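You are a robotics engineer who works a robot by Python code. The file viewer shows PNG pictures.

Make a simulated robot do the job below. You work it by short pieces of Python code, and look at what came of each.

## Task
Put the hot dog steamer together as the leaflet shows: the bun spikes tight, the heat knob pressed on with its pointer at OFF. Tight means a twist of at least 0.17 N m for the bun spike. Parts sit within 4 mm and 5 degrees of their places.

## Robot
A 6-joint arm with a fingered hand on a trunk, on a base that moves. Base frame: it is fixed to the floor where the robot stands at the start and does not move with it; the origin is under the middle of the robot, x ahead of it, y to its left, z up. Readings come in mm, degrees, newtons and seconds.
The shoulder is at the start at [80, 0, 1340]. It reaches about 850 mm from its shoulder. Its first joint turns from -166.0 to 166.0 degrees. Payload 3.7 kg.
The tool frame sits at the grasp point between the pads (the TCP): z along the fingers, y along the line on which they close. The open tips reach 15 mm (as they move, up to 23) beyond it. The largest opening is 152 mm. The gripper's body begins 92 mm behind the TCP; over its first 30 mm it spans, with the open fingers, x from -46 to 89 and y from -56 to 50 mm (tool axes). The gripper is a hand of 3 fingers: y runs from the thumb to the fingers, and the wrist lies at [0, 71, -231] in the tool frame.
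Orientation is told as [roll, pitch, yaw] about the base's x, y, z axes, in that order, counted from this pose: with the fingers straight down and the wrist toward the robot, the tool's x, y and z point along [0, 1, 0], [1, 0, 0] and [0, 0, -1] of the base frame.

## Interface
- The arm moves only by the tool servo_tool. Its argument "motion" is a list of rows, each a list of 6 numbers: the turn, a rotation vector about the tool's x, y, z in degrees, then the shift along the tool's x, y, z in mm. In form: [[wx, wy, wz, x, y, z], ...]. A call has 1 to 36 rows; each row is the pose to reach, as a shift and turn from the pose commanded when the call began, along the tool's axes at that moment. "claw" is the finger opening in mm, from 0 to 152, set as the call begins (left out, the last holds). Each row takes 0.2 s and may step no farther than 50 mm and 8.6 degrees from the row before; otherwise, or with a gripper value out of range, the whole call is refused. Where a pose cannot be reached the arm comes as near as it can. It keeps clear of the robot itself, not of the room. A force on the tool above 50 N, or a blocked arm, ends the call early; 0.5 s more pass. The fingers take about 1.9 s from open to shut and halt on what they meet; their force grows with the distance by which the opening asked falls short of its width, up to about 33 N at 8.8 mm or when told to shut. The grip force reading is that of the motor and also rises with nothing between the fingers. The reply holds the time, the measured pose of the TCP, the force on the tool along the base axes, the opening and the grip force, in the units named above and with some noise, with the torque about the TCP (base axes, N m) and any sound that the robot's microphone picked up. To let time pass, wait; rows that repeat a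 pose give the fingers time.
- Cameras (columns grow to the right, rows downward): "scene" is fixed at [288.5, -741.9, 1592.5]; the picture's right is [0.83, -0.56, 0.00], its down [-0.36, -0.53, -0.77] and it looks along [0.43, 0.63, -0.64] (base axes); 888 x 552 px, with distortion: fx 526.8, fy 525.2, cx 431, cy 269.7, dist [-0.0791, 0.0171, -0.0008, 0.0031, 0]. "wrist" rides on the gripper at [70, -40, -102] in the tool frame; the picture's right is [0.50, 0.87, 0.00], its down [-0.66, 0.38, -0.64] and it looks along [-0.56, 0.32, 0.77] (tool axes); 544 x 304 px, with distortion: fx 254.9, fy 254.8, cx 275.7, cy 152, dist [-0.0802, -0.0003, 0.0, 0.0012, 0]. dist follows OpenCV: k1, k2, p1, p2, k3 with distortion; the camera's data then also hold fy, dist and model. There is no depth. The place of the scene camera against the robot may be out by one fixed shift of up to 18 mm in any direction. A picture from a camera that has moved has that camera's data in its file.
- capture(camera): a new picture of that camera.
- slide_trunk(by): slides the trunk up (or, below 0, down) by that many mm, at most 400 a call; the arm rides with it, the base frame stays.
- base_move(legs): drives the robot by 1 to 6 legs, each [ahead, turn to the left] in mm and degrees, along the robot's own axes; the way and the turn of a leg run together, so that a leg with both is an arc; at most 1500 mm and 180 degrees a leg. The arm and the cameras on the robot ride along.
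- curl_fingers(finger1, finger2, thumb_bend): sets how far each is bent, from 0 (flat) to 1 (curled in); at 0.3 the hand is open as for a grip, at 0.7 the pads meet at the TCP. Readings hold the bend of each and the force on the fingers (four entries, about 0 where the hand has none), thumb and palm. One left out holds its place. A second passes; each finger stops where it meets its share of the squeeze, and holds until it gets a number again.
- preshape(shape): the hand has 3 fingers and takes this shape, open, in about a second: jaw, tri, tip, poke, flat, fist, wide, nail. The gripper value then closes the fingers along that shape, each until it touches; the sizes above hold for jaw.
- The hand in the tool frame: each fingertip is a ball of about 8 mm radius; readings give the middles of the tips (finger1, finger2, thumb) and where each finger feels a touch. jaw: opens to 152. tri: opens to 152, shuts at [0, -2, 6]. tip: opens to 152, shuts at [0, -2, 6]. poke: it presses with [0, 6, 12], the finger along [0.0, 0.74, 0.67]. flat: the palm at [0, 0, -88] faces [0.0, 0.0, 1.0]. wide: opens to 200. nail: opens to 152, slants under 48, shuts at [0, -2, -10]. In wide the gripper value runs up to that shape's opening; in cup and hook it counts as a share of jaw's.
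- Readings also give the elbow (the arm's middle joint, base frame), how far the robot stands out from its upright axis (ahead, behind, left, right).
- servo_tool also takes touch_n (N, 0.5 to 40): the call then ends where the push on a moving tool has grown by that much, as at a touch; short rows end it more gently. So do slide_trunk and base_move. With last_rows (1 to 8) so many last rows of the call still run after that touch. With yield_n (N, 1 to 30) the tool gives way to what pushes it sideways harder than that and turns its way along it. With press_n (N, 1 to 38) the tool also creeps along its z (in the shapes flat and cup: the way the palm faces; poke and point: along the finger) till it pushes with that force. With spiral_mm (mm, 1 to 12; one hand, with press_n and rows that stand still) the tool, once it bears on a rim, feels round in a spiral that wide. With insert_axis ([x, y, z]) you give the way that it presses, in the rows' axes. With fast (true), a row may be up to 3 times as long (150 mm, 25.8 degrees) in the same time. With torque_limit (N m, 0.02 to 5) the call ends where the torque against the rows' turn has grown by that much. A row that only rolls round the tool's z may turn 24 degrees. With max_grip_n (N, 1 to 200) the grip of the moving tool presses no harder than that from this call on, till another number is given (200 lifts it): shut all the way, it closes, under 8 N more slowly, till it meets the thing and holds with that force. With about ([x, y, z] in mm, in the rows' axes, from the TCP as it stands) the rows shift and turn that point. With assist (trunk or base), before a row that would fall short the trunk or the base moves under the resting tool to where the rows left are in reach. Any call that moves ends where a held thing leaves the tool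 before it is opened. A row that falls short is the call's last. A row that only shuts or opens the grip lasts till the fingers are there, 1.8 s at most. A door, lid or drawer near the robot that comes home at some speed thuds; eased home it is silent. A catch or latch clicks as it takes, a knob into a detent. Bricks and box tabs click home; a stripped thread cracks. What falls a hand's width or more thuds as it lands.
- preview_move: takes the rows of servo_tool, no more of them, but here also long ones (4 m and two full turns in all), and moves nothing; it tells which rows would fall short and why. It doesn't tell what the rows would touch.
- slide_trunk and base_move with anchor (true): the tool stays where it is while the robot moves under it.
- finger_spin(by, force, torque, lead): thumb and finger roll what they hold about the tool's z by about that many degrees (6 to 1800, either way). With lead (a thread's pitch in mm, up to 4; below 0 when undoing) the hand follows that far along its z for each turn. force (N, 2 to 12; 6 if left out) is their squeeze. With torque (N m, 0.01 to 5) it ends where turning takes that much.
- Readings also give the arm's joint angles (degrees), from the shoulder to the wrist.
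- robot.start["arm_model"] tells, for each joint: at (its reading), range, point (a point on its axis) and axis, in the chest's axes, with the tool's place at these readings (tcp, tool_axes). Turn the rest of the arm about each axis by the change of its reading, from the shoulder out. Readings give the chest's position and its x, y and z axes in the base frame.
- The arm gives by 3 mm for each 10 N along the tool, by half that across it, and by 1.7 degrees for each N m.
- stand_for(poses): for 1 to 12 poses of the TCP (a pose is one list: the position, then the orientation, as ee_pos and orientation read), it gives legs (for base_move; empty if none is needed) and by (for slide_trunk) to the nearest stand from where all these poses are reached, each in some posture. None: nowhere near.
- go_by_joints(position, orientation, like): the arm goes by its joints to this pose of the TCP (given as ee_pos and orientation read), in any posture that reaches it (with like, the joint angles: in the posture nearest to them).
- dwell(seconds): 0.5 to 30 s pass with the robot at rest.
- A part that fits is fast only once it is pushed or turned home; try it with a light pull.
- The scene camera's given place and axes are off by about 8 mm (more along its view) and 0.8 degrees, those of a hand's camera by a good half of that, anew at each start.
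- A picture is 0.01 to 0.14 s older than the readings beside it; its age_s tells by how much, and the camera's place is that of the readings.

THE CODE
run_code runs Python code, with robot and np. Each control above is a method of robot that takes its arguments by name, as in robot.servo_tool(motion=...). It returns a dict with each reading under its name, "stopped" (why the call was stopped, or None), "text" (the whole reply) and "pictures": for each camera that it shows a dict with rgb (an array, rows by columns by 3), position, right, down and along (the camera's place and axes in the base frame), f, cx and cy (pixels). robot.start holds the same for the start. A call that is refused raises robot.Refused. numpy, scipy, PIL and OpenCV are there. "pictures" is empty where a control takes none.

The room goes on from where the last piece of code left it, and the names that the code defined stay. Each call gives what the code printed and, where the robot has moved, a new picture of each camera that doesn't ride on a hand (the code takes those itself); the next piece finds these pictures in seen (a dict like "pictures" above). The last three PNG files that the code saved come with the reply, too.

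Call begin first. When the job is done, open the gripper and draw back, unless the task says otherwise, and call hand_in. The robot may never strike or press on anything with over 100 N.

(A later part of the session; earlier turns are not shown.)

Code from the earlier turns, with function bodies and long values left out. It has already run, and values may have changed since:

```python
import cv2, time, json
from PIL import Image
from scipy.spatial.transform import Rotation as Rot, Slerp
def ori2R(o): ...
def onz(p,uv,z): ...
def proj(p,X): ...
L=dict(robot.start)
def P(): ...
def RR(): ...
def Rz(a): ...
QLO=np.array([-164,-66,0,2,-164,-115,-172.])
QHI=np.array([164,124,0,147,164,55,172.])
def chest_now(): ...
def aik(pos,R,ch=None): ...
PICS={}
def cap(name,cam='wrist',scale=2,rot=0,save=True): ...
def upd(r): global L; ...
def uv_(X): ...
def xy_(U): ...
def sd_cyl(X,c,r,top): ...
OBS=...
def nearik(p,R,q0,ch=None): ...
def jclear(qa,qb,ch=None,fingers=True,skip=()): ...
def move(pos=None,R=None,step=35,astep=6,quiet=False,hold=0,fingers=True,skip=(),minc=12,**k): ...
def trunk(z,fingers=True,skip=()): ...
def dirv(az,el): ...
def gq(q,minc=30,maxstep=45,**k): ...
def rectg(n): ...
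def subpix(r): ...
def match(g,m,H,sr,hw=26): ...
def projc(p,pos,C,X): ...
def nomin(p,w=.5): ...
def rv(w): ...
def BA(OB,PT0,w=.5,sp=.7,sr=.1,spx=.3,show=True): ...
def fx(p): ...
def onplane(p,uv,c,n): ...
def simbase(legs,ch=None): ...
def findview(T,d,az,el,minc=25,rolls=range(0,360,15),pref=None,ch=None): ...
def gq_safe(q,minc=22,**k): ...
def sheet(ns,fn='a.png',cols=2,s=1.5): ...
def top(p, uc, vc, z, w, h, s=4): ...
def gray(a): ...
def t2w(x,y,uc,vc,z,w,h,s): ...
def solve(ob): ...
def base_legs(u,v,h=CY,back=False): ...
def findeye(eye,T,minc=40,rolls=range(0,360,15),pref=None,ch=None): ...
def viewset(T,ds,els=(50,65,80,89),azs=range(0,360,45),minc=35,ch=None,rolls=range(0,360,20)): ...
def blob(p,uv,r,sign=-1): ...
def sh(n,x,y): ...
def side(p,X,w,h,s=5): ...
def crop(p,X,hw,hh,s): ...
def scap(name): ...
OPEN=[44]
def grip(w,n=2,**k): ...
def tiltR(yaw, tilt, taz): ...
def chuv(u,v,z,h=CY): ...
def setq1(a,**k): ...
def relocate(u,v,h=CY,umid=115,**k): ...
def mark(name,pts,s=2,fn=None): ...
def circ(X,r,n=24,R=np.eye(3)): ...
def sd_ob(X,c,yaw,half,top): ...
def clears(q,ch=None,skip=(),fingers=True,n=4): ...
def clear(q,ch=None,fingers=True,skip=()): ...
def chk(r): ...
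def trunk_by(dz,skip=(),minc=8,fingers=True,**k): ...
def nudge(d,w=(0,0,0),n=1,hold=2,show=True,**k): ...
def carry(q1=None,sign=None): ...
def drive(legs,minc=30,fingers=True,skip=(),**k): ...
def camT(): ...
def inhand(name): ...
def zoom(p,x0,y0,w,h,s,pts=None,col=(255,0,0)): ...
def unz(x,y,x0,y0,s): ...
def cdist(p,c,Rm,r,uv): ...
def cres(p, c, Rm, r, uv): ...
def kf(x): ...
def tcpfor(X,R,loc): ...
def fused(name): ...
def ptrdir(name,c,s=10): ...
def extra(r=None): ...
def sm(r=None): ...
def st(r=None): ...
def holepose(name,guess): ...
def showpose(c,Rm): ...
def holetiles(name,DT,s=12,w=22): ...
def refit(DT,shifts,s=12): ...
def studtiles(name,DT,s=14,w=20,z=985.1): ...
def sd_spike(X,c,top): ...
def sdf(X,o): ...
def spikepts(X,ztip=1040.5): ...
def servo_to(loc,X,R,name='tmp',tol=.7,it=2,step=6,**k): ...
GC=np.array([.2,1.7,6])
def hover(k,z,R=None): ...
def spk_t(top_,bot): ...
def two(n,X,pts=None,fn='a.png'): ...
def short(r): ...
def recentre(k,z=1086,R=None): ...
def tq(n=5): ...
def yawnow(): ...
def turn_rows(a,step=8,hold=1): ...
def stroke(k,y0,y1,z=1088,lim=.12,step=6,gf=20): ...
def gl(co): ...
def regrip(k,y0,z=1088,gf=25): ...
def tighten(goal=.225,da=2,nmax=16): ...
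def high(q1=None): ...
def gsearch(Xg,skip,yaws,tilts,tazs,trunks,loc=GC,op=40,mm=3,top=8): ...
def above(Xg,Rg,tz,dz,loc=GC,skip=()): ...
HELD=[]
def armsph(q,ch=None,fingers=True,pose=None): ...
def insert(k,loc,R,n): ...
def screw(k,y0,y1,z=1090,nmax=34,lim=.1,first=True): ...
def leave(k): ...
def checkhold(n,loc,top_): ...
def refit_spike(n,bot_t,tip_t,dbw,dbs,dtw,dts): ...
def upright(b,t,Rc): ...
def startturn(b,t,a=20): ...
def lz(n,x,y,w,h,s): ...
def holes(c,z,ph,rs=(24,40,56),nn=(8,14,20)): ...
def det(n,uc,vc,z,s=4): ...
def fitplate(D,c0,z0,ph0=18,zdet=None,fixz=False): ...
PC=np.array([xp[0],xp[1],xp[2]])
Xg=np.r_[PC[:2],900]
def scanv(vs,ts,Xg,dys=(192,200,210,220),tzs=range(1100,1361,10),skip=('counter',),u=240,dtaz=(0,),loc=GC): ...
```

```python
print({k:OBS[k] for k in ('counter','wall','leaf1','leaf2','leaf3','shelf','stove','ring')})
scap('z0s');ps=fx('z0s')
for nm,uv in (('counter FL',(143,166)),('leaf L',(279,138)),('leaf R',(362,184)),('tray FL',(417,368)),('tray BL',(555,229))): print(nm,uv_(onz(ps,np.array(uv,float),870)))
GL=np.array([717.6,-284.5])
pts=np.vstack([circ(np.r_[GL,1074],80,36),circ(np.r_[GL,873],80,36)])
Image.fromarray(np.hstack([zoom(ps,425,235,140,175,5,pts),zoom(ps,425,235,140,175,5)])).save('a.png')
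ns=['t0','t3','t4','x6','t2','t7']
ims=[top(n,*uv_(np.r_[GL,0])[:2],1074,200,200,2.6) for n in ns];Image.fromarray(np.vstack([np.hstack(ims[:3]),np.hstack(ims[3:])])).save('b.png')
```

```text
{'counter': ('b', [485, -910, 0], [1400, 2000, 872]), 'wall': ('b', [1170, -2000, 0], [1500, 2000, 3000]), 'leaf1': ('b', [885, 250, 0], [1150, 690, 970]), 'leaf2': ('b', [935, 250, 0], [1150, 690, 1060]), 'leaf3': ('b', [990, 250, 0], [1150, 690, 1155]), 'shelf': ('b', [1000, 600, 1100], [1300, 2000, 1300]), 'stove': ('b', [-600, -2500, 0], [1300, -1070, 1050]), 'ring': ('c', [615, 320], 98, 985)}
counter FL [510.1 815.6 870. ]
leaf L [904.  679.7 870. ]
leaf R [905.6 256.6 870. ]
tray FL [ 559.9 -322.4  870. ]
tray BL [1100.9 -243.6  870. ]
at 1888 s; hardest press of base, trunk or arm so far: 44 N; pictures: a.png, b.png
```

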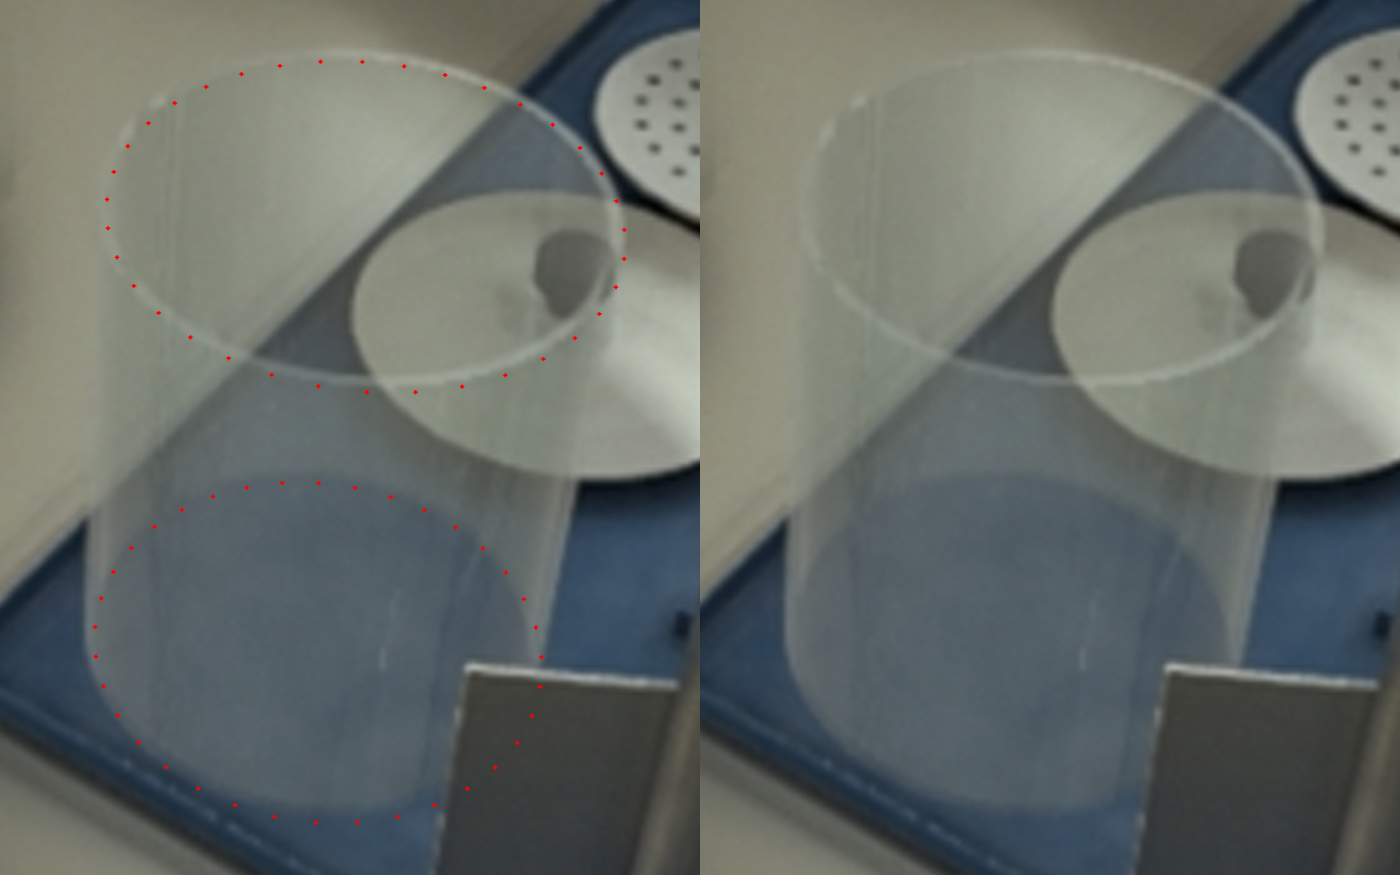

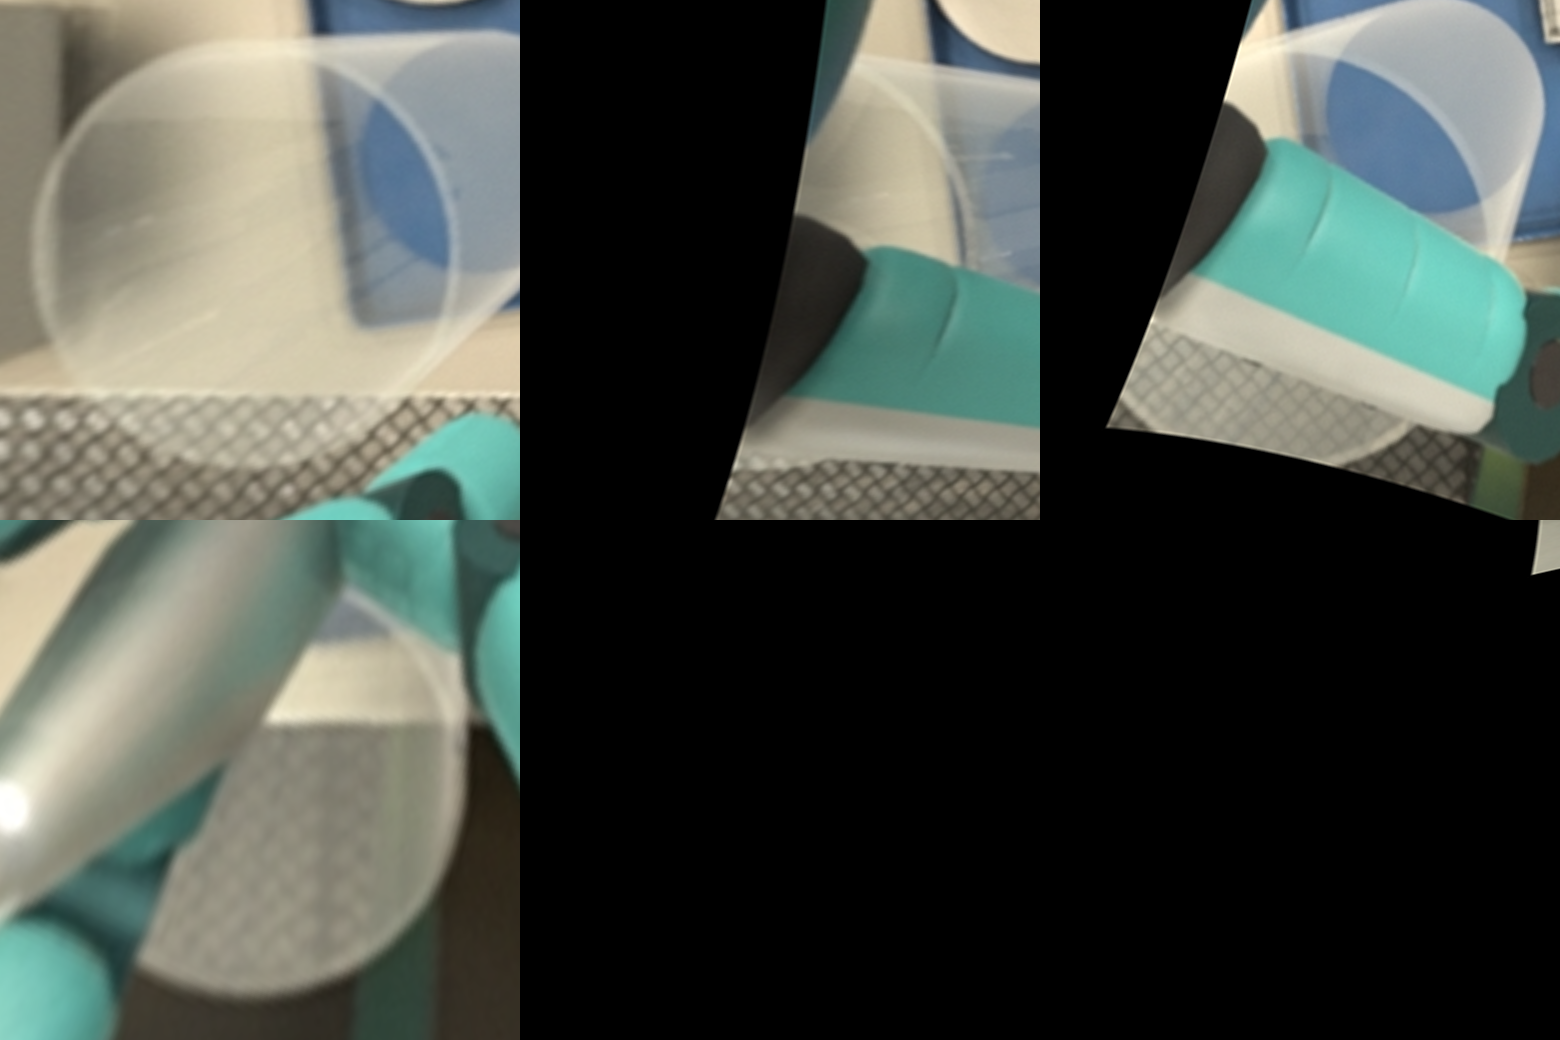

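```python
from scipy.optimize import minimize
from scipy.ndimage import map_coordinates
def handmask(p):
    a=p['rgb'].astype(int);m=((a[...,1]-a[...,0])>25)&((a[...,1]-a[...,2])>-5);return cv2.dilate(m.astype(np.uint8),np.ones((9,9)))>0
def rimscore(ps_,x,dr=3.5,n=120):
    s=0
    for p_,g,m in ps_:
        vals=[]
        for r_ in (x[3]-dr,x[3],x[3]+dr):
            uv=proj(p_,circ(x[:3],r_,n));vals.append(map_coordinates(g,[uv[:,1],uv[:,0]],order=1,cval=np.nan))
        ok=~np.isnan(np.sum(vals,0))&(map_coordinates(m.astype('f'),[uv[:,1],uv[:,0]],order=0,cval=1)==0)
        s+=np.clip(np.minimum(vals[1]-vals[0],vals[1]-vals[2])[ok],-3,10).sum()
    return s
def fitrim(ns,x0,fix=()):
    ps_=[(fx(n),cv2.GaussianBlur(fx(n)['rgb'].astype('f').mean(2),(0,0),.6),handmask(fx(n))&(not n.endswith('s'))) for n in ns]
    best=None;rng=np.random.default_rng(0);free=[i for i in range(4) if i not in fix];x0=np.array(x0,float)
    def full(y): x=x0.copy();x[free]=y;return x
    for i in range(12):
        y0=x0[free]+rng.normal(0,1.5,len(free))*(i>0)
        s=minimize(lambda y:-rimscore(ps_,full(y)),y0,method='Nelder-Mead',options=dict(initial_simplex=np.vstack([y0,y0+np.eye(len(free))*1.5]),xatol=.05,fatol=.5))
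        if best is None or s.fun<best.fun: best=s
    print(np.round(full(best.x),1),round(-best.fun));return full(best.x)
g_=fitrim(['z0s','t0','x6'],[719,-280,1074,80])
relocate(110,20)
```

```text
[ 719.3 -278.7 1072.9   79.8] 1105
   base [ 117.1 -400.7 1471.2] 10.0 clear (150, 'tip', 'iBL') gap 37.3 0.0
   base [ 104.3   25.2 1471.5] 10.8 clear (150, 'tip', 'iBR') gap 37.3 0.1
at 1900 s; hardest press of base, trunk or arm so far: 44 N; pictures: scene
```

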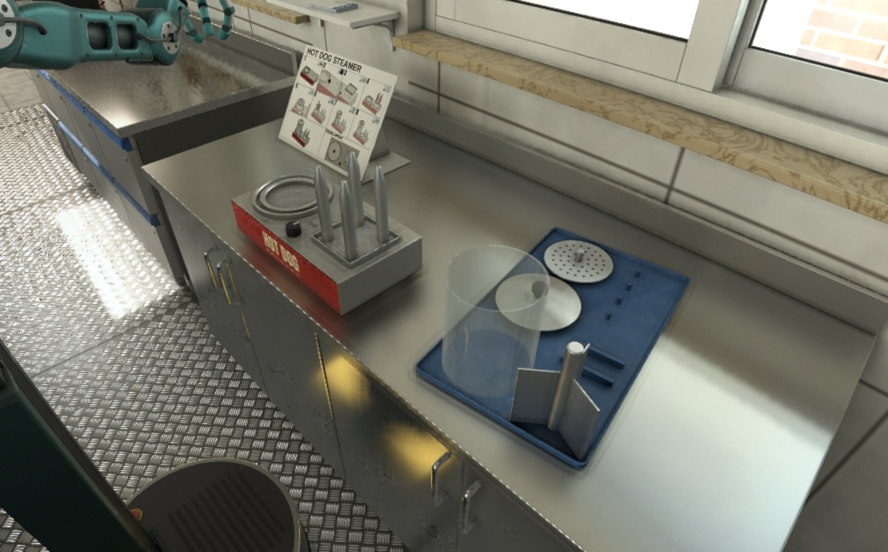

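```python
GL=g_[:2].copy();OBS['glass']=('c',GL,83,1075)
c=chest_now();OPEN[0]=200;PK=xy_([640,450,0])[:2]
sh=np.array(c[:2])+80*np.array([np.cos(np.radians(c[3])),np.sin(np.radians(c[3]))])
for nm,X_ in (('glass',GL),('park',PK)):
    d=X_-sh;az=np.degrees(np.arctan2(d[1],d[0]));print(nm,np.linalg.norm(d),az)
    for tz in (1160,1180,1200):
        for dy in (205,215,225,235):
            Rr=ori2R([0,0,az+dy]);ch=(c[0],c[1],tz,c[3])
            print('  ',tz,dy,[(round(m),np.round(q).tolist(),clears(q,ch,('glass',),n=2)) for m,q in aik(np.r_[X_,1066],Rr,ch) if q[6]>0 and q[3]>8 and m>0][:1])
```

```text
glass 638.4075872284099 -31.83552665871181
   1160 205 [(14, [46.0, 86.0, 0.0, 40.0, 18.0, -90.0, 158.0], [(53, 'tip', 'fin1'), (84, 'tip', 'divp')])]
   1160 215 [(24, [47.0, 88.0, 0.0, 34.0, 24.0, -89.0, 148.0], [(46, 'tip', 'fin1'), (67, 'tip', 'divp')])]
   1160 225 [(18, [47.0, 94.0, 0.0, 20.0, 29.0, -87.0, 136.0], [(46, 'tip', 'fin1'), (52, 'tip', 'divp')])]
   1160 235 []
   1180 205 [(14, [46.0, 83.0, 0.0, 43.0, 18.0, -90.0, 158.0], [(53, 'tip', 'fin1'), (84, 'tip', 'divp')])]
   1180 215 [(24, [47.0, 85.0, 0.0, 38.0, 24.0, -90.0, 148.0], [(46, 'tip', 'fin1'), (67, 'tip', 'divp')])]
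   1180 225 [(26, [47.0, 89.0, 0.0, 29.0, 29.0, -89.0, 137.0], [(46, 'tip', 'fin1'), (52, 'tip', 'divp')])]
   1180 235 []
   1200 205 [(14, [46.0, 80.0, 0.0, 46.0, 18.0, -89.0, 158.0], [(53, 'tip', 'fin1'), (84, 'tip', 'divp')])]
   1200 215 [(24, [47.0, 82.0, 0.0, 41.0, 24.0, -90.0, 148.0], [(46, 'tip', 'fin1'), (67, 'tip', 'divp')])]
   1200 225 [(25, [47.0, 85.0, 0.0, 33.0, 29.0, -90.0, 138.0], [(46, 'tip', 'fin1'), (52, 'tip', 'divp')])]
   1200 235 []
park 622.2735288875197 52.99132927277802
   1160 205 [(12, [-39.0, 82.0, 0.0, 51.0, 18.0, -96.0, 160.0], [(91, 'tip', 'ring'), (101, 'tip', 'steamer')])]
   1160 215 [(19, [-38.0, 83.0, 0.0, 47.0, 24.0, -96.0, 151.0], [(102, 'tip', 'ring'), (108, 'tip', 'steamer')])]
   1160 225 [(18, [-37.0, 86.0, 0.0, 41.0, 30.0, -97.0, 142.0], [(116, 'tip', 'ring'), (118, 'tip', 'steamer')])]
   1160 235 [(18, [-37.0, 90.0, 0.0, 31.0, 34.0, -97.0, 131.0], [(112, 'tip', 'steamer'), (122, 'tip', 'ring')])]
   1180 205 [(12, [-39.0, 79.0, 0.0, 54.0, 18.0, -95.0, 160.0], [(91, 'tip', 'ring'), (101, 'tip', 'steamer')])]
   1180 215 [(19, [-38.0, 80.0, 0.0, 50.0, 24.0, -96.0, 151.0], [(102, 'tip', 'ring'), (108, 'tip', 'steamer')])]
   1180 225 [(18, [-37.0, 82.0, 0.0, 44.0, 30.0, -97.0, 142.0], [(116, 'tip', 'ring'), (118, 'tip', 'steamer')])]
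   1180 235 [(18, [-37.0, 86.0, 0.0, 36.0, 34.0, -97.0, 131.0], [(112, 'tip', 'steamer'), (122, 'tip', 'ring')])]
   1200 205 [(13, [-39.0, 76.0, 0.0, 56.0, 18.0, -95.0, 159.0], [(91, 'tip', 'ring'), (101, 'tip', 'steamer')])]
   1200 215 [(20, [-38.0, 77.0, 0.0, 52.0, 24.0, -95.0, 151.0], [(102, 'tip', 'ring'), (108, 'tip', 'steamer')])]
   1200 225 [(18, [-37.0, 79.0, 0.0, 47.0, 30.0, -97.0, 141.0], [(116, 'tip', 'ring'), (118, 'tip', 'steamer')])]
   1200 235 [(18, [-37.0, 82.0, 0.0, 39.0, 34.0, -97.0, 131.0], [(112, 'tip', 'steamer'), (122, 'tip', 'ring')])]
at 1900 s; hardest press of base, trunk or arm so far: 44 N; pictures: none, as the robot has not moved
```

```python
r=upd(robot.preshape(shape='wide'));r=grip(200,8,max_grip_n=10);print(r['fingertips'],r['finger_gap'])
d=GL-sh;azg=np.degrees(np.arctan2(d[1],d[0]));Rg=ori2R([0,0,azg+212])
above(np.r_[GL,1066],Rg,1170,200,loc=[0,0,0]);upd(robot.dwell(seconds=.5));cap('G0',save=False)
trunk_by(-90);upd(robot.dwell(seconds=.5));cap('G1',save=False)
trunk_by(-60);upd(robot.dwell(seconds=.5));cap('G2',save=False);scap('G2s')
g_=fitrim(['z0s','t0','G0','G1','G2'],g_)
ims=[mark(n,circ(g_[:3],g_[3],48),1.5,'tmp.png') for n in ('G0','G1','G2')]+[cv2.resize(PICS['G2']['rgb'],None,fx=1.5,fy=1.5,interpolation=cv2.INTER_CUBIC)]
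Image.fromarray(np.vstack([np.hstack(ims[:2]),np.hstack(ims[2:])])).save('a.png')
p=fx('G2s');u,v=proj(p,P());Image.fromarray(zoom(p,int(u-110),int(v-100),220,180,5)).save('b.png')
```

```text
[[93.6, 53.9, -9.2], [-94.4, 53.8, -8.8], [-0.2, -107.5, -11.3]] 199.7
t 1907.0 pos [675.0, -252.1, 1300.6] ori [-0.2, -0.2, 177.5] F [-1.0, -0.6, 0.2] gap 199.7 g 0.0 q [46.4, 65.3, 0.0, 72.4, 21.0, -102.0, 158.0] 
t 1909.2 pos [720.2, -279.0, 1367.3] ori [0.2, -0.1, -180.0] F [0.2, 0.4, -0.2] gap 199.7 g 0.1 q [46.1, 85.2, 0.0, 39.2, 21.7, -90.1, 151.3] 
t 1911.0 pos [718.6, -278.0, 1265.7] ori [0.2, -0.1, -180.0] F [-0.9, 0.9, -0.2] gap 199.7 g 0.0 q [46.1, 85.9, 0.0, 38.2, 21.7, -89.8, 151.2] 
t 1913.2 pos [718.8, -277.8, 1175.7] ori [0.2, -0.1, -180.0] F [-1.0, 0.2, -0.4] gap 199.7 g 0.0 q [46.1, 85.1, 0.0, 39.2, 21.7, -89.9, 151.3] 
t 1915.0 pos [719.0, -276.8, 1115.8] ori [0.2, -0.1, -180.0] F [0.2, 0.2, 0.8] gap 199.7 g 0.1 q [46.1, 85.4, 0.0, 39.1, 21.7, -90.2, 151.4] 
[ 719.4 -278.7 1073.2   80.3] 2612
at 1916 s; hardest press of base, trunk or arm so far: 44 N; pictures: scene, tmp.png, a.png, b.png
```

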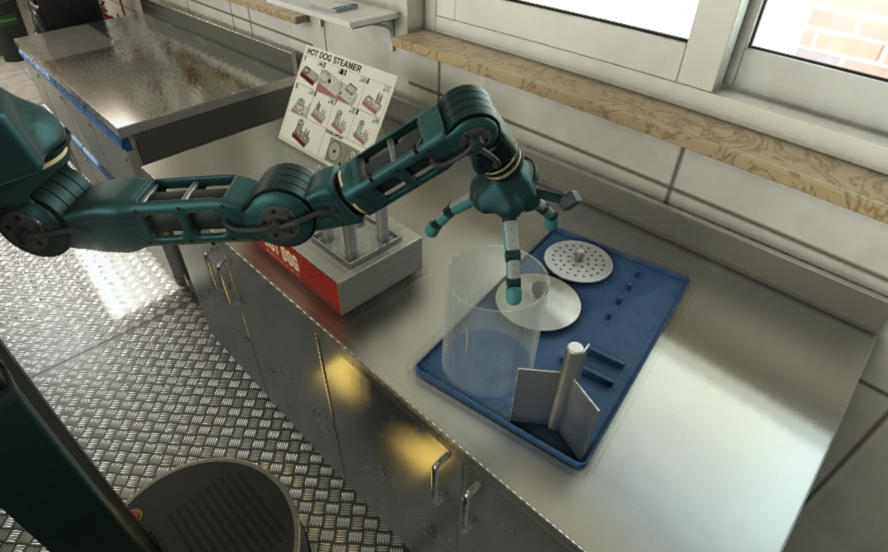

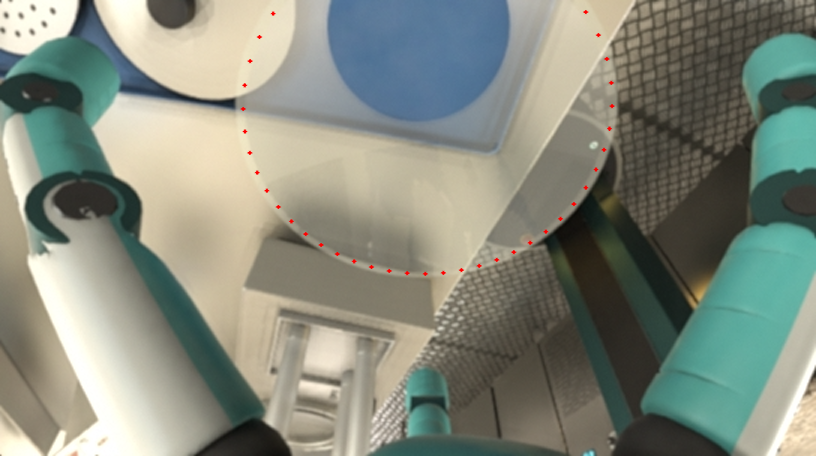

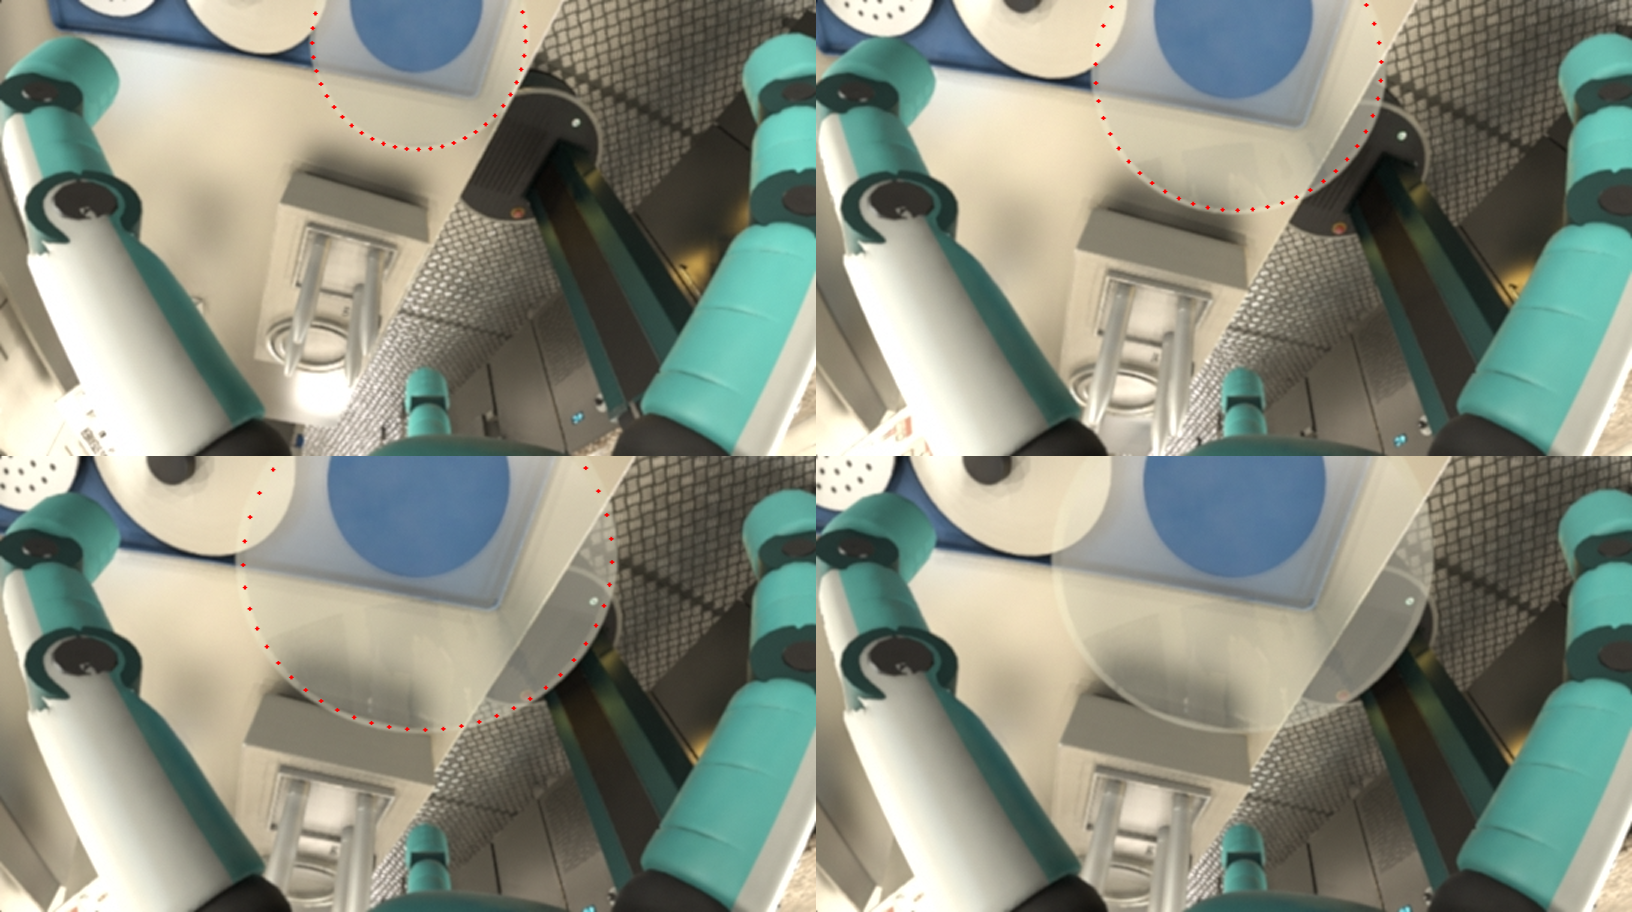

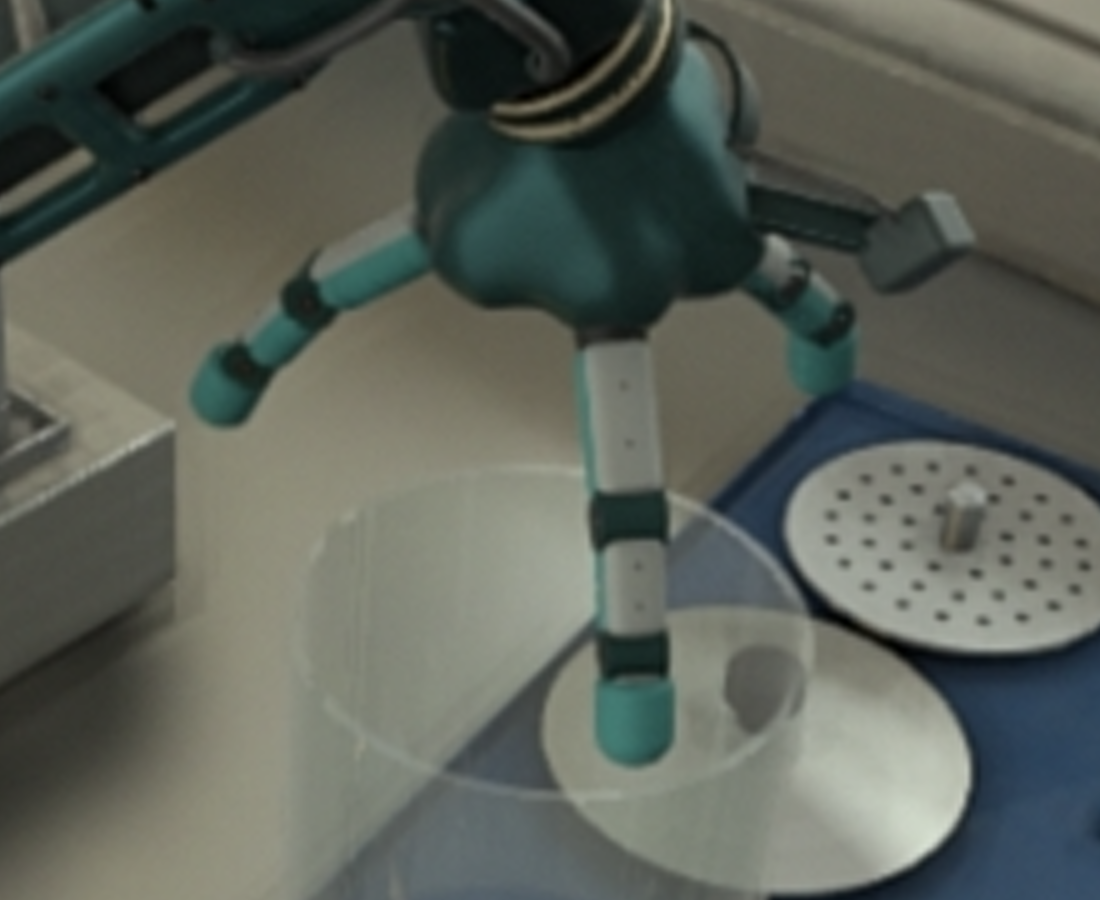

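```python
GL=g_[:2].copy()
trunk_by(1066-P()[2],skip=('glass',),touch_n=4)
servo_to([0,0,0],np.r_[GL,1065.5],Rg,'G3',tol=.6);st()
r=grip(178,6,max_grip_n=6);print(r['finger_gap'],r['fingertips'],r.get('touch'))
r=grip(0,8,max_grip_n=6);sm(r);print(r['fingertips'],r['finger forces'])
r=grip(0,4,max_grip_n=6);sm(r);print(r['fingertips'],r['finger forces'])
cap('G4',save=False);scap('G4s')
p=fx('G4s');u,v=proj(p,P());Image.fromarray(zoom(p,int(u-90),int(v-80),180,140,6)).save('b.png');sheet(['G3','G4'],'a.png')
```

```text
t 1919.3 pos [719.8, -277.6, 1064.8] ori [0.2, -0.1, -180.0] F [-0.4, 0.2, 0.4] gap 199.7 g 0.0 q [46.1, 85.0, 0.0, 39.3, 21.7, -90.0, 151.3] 
t 1920.6 pos [720.4, -280.9, 1066.0] ori [0.2, -0.1, -179.5] F [1.2, 0.2, 0.6] gap 199.7 g 0.1 q [46.3, 85.8, 0.0, 37.6, 22.1, -89.3, 150.4] 
175.0 [[84.6, 49.2, -1.6], [-84.8, 47.9, -1.0], [-0.1, -97.2, -2.2]] None
pos [719.9, -280.7, 1066.4] ori [0.1, 0.0, -179.5] F [-0.66, 0.25, 0.41] T [0.04, -0.05, -0.01] gap 162.3 g 6.3 touch [[69.2, 39.5, -7.9], [-69.7, 40.6, -7.9], [-0.2, -82.8, -7.3]] 
[[75.8, 44.2, 4.0], [-77.6, 43.8, 3.2], [0.7, -89.2, 3.0]] [6.1, 7.0, 0.0, 0.0, 3.7, 0.0]
pos [719.9, -280.6, 1066.5] ori [0.2, 0.0, -179.5] F [-1.55, 0.68, 0.41] T [0.0, -0.02, 0.02] gap 161.9 g 6.1 touch [[69.1, 40.2, -7.6], [-69.5, 41.0, -8.2], [0.1, -83.2, -7.6]] 
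[[75.8, 44.2, 4.0], [-77.6, 43.8, 3.2], [0.7, -89.2, 3.0]] [6.0, 7.4, 0.1, 0.0, 3.4, 0.0]
at 1927 s; hardest press of base, trunk or arm so far: 44 N; pictures: scene, b.png, a.png
```

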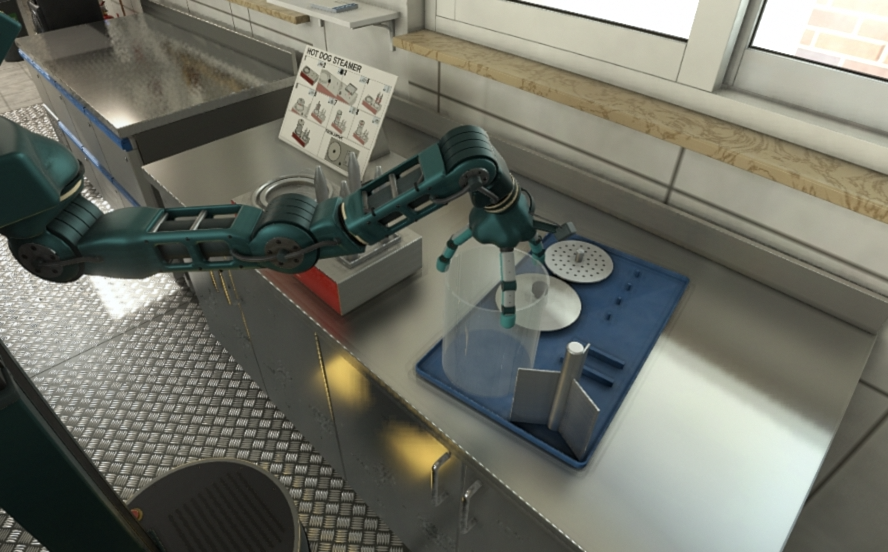

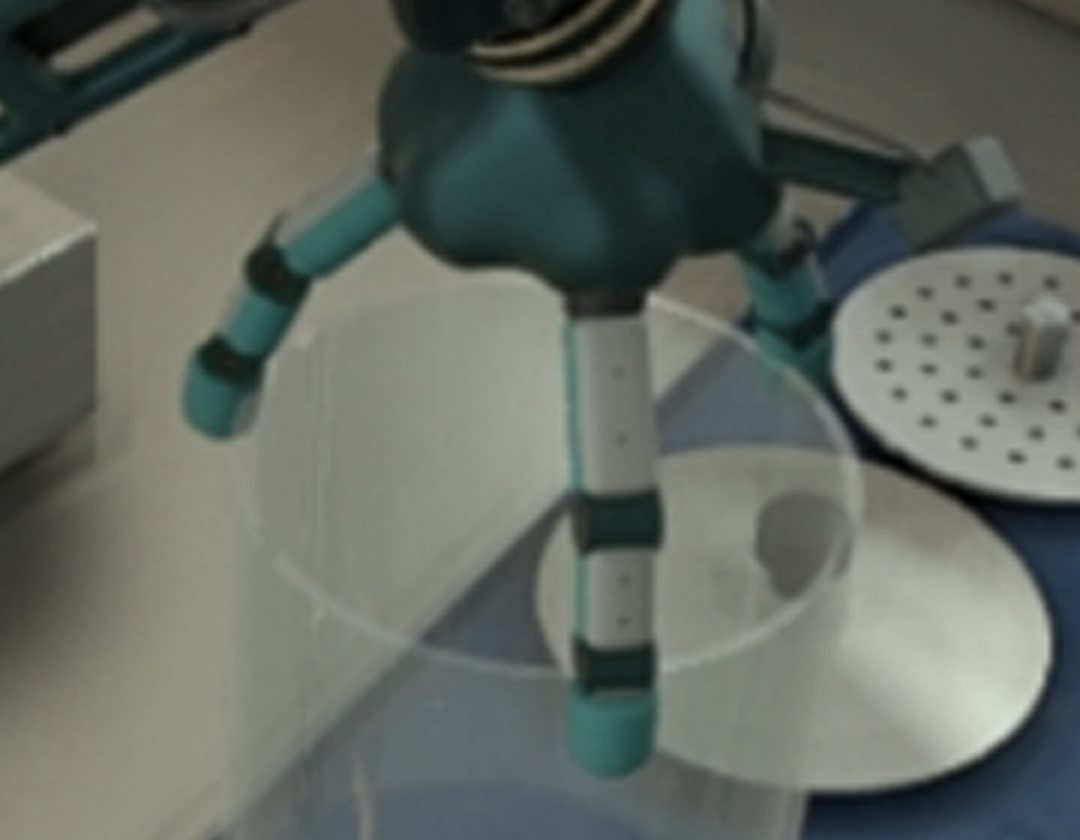

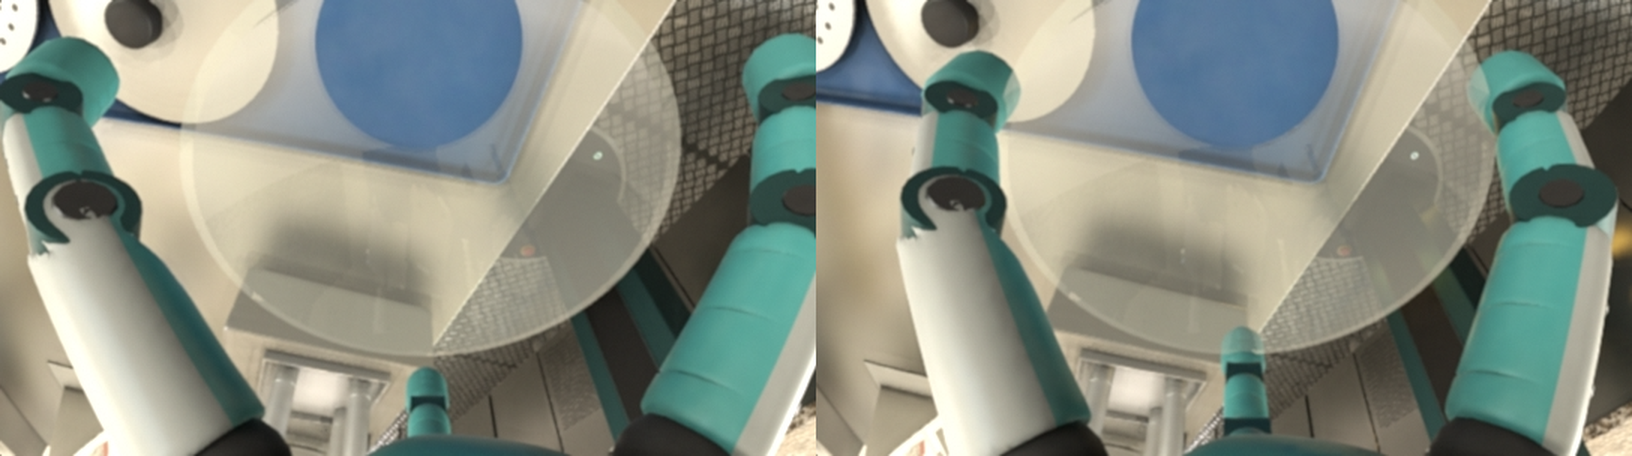

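```python
r=grip(0,5,max_grip_n=12);sm(r);print(r['finger forces'])
r=nudge([0,0,7],n=7,hold=3);print(r['finger forces'])
def tz_(n=4):
    T=[];F=[]
    for i in range(n): r=upd(robot.dwell(seconds=.5));T.append(np.array(r['touch'])[:,2] if r.get('touch') and all(t is not None for t in r['touch']) else [np.nan]*3);F.append(r['mean force'] if 'mean force' in r else r['wrist_force'])
    print(r['t'],'touch z',np.round(np.mean(T,0),1),'F',np.round(np.mean(F,0),1),'g',r['grasp_force'],r['finger forces'],extra(r))
tz_();cap('G5',save=False);upd(robot.dwell(seconds=12));tz_();cap('G6',save=False)
sheet(['G4','G5','G6'],'a.png')
```

```text
pos [719.0, -279.3, 1066.4] ori [0.2, 0.0, -179.5] F [-1.53, 0.62, 1.03] T [0.04, -0.05, -0.02] gap 160.0 g 12.5 touch [[69.1, 40.3, -6.7], [-69.2, 41.6, -7.5], [0.0, -82.9, -7.0]] 
[12.4, 13.1, 0.1, 0.0, 9.4, 0.0]
pos [719.9, -280.8, 1070.3] ori [0.1, -0.2, -179.5] F [0.06, -0.25, -8.85] T [-0.01, 0.05, -0.01] gap 160.4 g 12.0 touch [[69.3, 39.9, -6.5], [-70.1, 41.0, -6.9], [-0.1, -83.3, -5.9]] 
[12.4, 13.6, 0.1, 0.1, 10.1, 0.0]
1932.8 touch z [-6.9 -7.3 -5.8] F [-0.2 -0.  -8.7] g 11.2 [12.2, 14.1, 0.0, 0.0, 10.6, 0.1] []
1946.9 touch z [-6.6 -6.8 -4. ] F [-0.   0.1 -8.7] g 11.8 [12.0, 12.0, 0.0, 0.1, 10.7, 0.0] []
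at 1947 s; hardest press of base, trunk or arm so far: 44 N; pictures: scene, a.png
```

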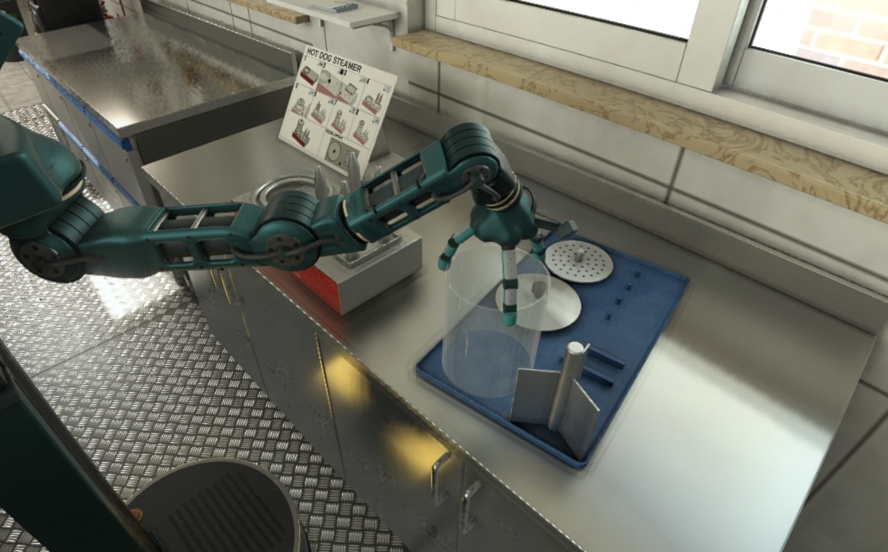

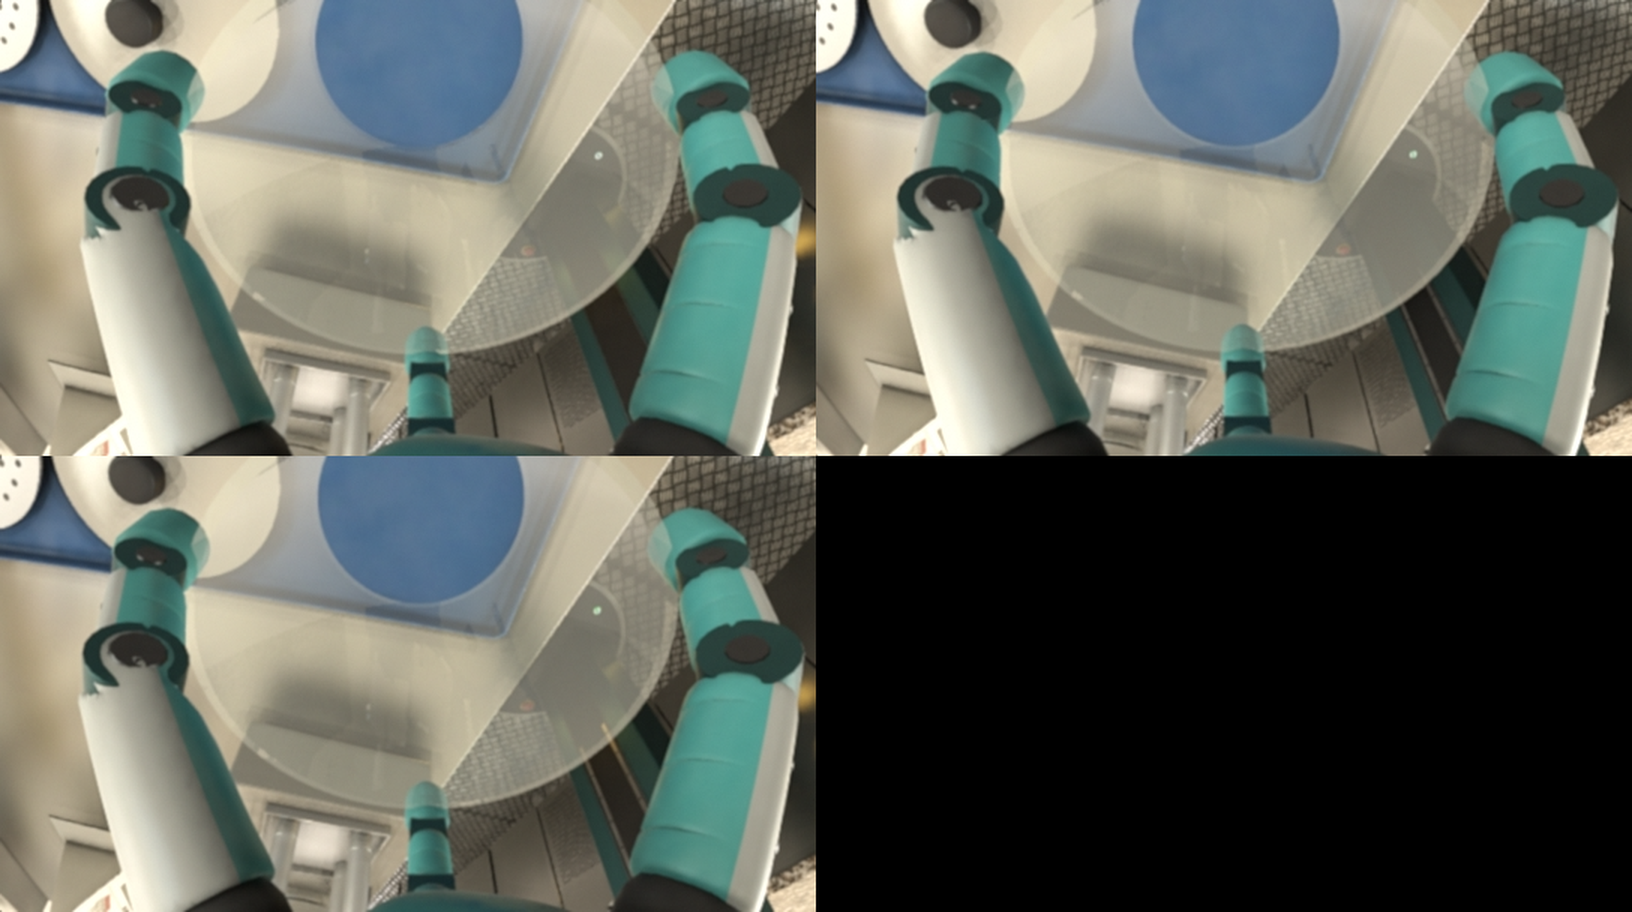

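```python
def rim_hand(n,x0=(0,-1,-7,80.3)):
    p_=inhand(n);ps_=[(p_,cv2.GaussianBlur(p_['rgb'].astype('f').mean(2),(0,0),.6),handmask(p_))]
    def f(y):
        return -rimscore(ps_,np.array([y[0],y[1],y[2],80.3]),dr=3,n=200)
    best=min((minimize(f,np.array(x0[:3])+d,method='Nelder-Mead',options=dict(initial_simplex=np.array(x0[:3])+d+np.vstack([np.zeros(3),np.eye(3)]),xatol=.03,fatol=.2)) for d in np.random.default_rng(1).normal(0,.8,(5,3))),key=lambda s:s.fun)
    return np.round(best.x,1),round(-best.fun)
for n in ('G4','G5','G6'): print(n,rim_hand(n))
r=grip(0,4,max_grip_n=16);tz_();cap('G7',save=False);upd(robot.dwell(seconds=12));tz_();cap('G8',save=False)
for n in ('G7','G8'): print(n,rim_hand(n))
Image.fromarray(np.hstack([zoom(PICS[n],255,195,60,70,5.4) for n in ('G4','G5','G6','G7','G8')])).save('a.png')
```

```text
G4 (array([-1.7, -0.1, -7.4]), 856)
G5 (array([-0.7, -0.5, -6.7]), 758)
G6 (array([ 0.8, -0.8, -7.9]), 866)
1950.2 touch z [-6.2 -7.2 -5.2] F [ 0.2  0.2 -8.7] g 16.0 [16.1, 16.3, 0.0, 0.0, 15.0, 0.0] []
1964.3 touch z [-6.  -7.2 -4.8] F [-0.3  0.1 -8.6] g 16.4 [16.0, 16.6, 0.0, 0.0, 14.6, 0.1] []
G7 (array([-1.7,  0. , -6.5]), 894)
G8 (array([-1.4,  0.1, -6.5]), 863)
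at 1964 s; hardest press of base, trunk or arm so far: 44 N; pictures: scene, a.png
```

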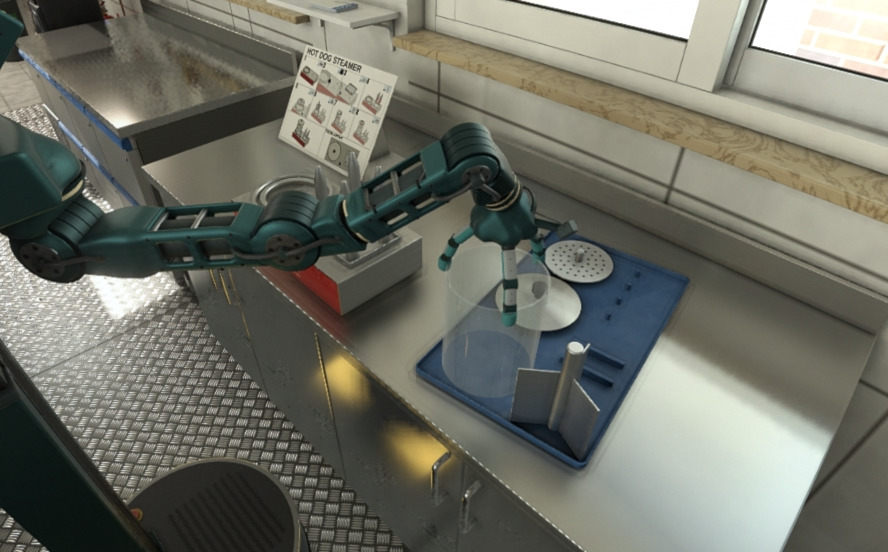

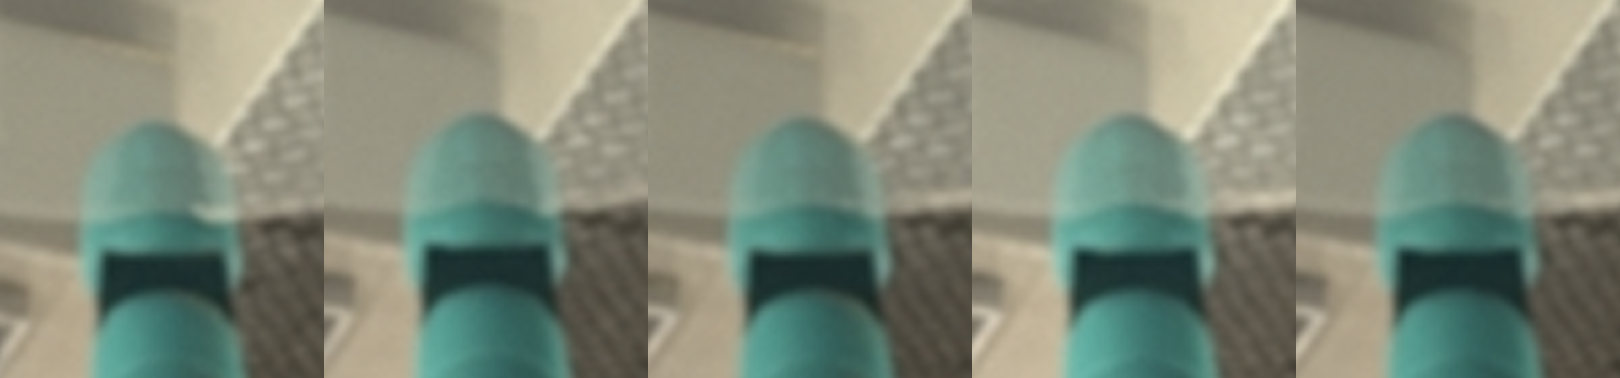

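```python
GH=[(np.array([76*np.cos(a),76*np.sin(a),z]),7) for z in (60,130,187) for a in np.radians(np.arange(0,360,15))]
HELD[:]=GH;del OBS['glass'];OPEN[0]=162
def shoulder():
    c=chest_now();return np.array(c[:2])+80*np.array([np.cos(np.radians(c[3])),np.sin(np.radians(c[3]))])
def arc_to(Xt,n=34,minc=20,dyaw=None,**k):
    """swing about the first joint to xy Xt, same height, eased"""
    s=shoulder();p0=P();Rc=RR();d0=p0[:2]-s;d1=np.array(Xt[:2])-s
    a0,a1=np.degrees(np.arctan2(d0[1],d0[0])),np.degrees(np.arctan2(d1[1],d1[0]));r0,r1=np.linalg.norm(d0),np.linalg.norm(d1);rows=[];w=(1e9,)
    dy=a1-a0 if dyaw is None else dyaw;q=np.array(L['joint angles'])
    for i in range(1,n+1):
        t=(1-np.cos(np.pi*i/n))/2;a=np.radians(a0+(a1-a0)*t);p=np.r_[s+(r0+(r1-r0)*t)*np.array([np.cos(a),np.sin(a)]),p0[2]];Rr=Rz(dy*t)@Rc
        rows.append(np.r_[Rot.from_matrix(Rc.T@Rr).as_rotvec(degrees=True),Rc.T@(p-p0)].tolist())
        sol=[(np.abs(qq-q).sum(),m,qq) for m,qq in aik(p,Rr)];_,m,q=min(sol,key=lambda x:x[0]);assert m>2,(m,q)
        w=min(w,clear(q),key=lambda c:c[0])
    print('clear',w);assert w[0]>=minc
    pv=robot.preview_move(motion=rows);assert 'every row is in reach' in pv['text'],pv['text']
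    r=chk(upd(robot.servo_tool(motion=rows+[rows[-1]]*(36-n),**k)));st(r);return r
chk(nudge([0,0,25],n=8,hold=0));trunk_by(1470-chest_now()[2]);tz_(2)
arc_to(PK);tz_(2)
```

```text
pos [720.7, -278.8, 1098.5] ori [0.1, -0.2, -179.5] F [-0.2, 0.0, -8.5] T [0.01, -0.02, 0.01] gap 151.9 g 15.7 touch [[69.3, 40.2, -5.4], [-69.7, 40.7, -6.9], [0.0, -83.2, -5.7]] 
t 1971.5 pos [720.7, -280.1, 1394.6] ori [0.1, -0.3, -179.5] F [-0.5, -1.5, -9.3] gap 151.9 g 16.1 q [46.3, 92.7, 0.0, 29.5, 22.1, -88.3, 150.0] 
1972.5 touch z [-5.6 -7.  -6.3] F [-0.2  0.  -8.9] g 15.7 [16.0, 16.6, 0.0, 0.1, 14.5, 0.0] []
clear (74, 'held', 'iBR')
t 1981.0 pos [551.9, 553.6, 1396.4] ori [0.1, -0.3, -94.5] F [-1.0, -0.4, -8.9] gap 151.6 g 16.6 q [-38.4, 86.6, 0.0, 45.0, 22.4, -97.1, 153.3] 
1982.0 touch z [-5.8 -6.2 -4.8] F [ 0.3 -0.1 -9. ] g 16.0 [15.9, 15.7, 0.0, 0.0, 14.4, 0.0] []
at 1982 s; hardest press of base, trunk or arm so far: 44 N; pictures: scene
```

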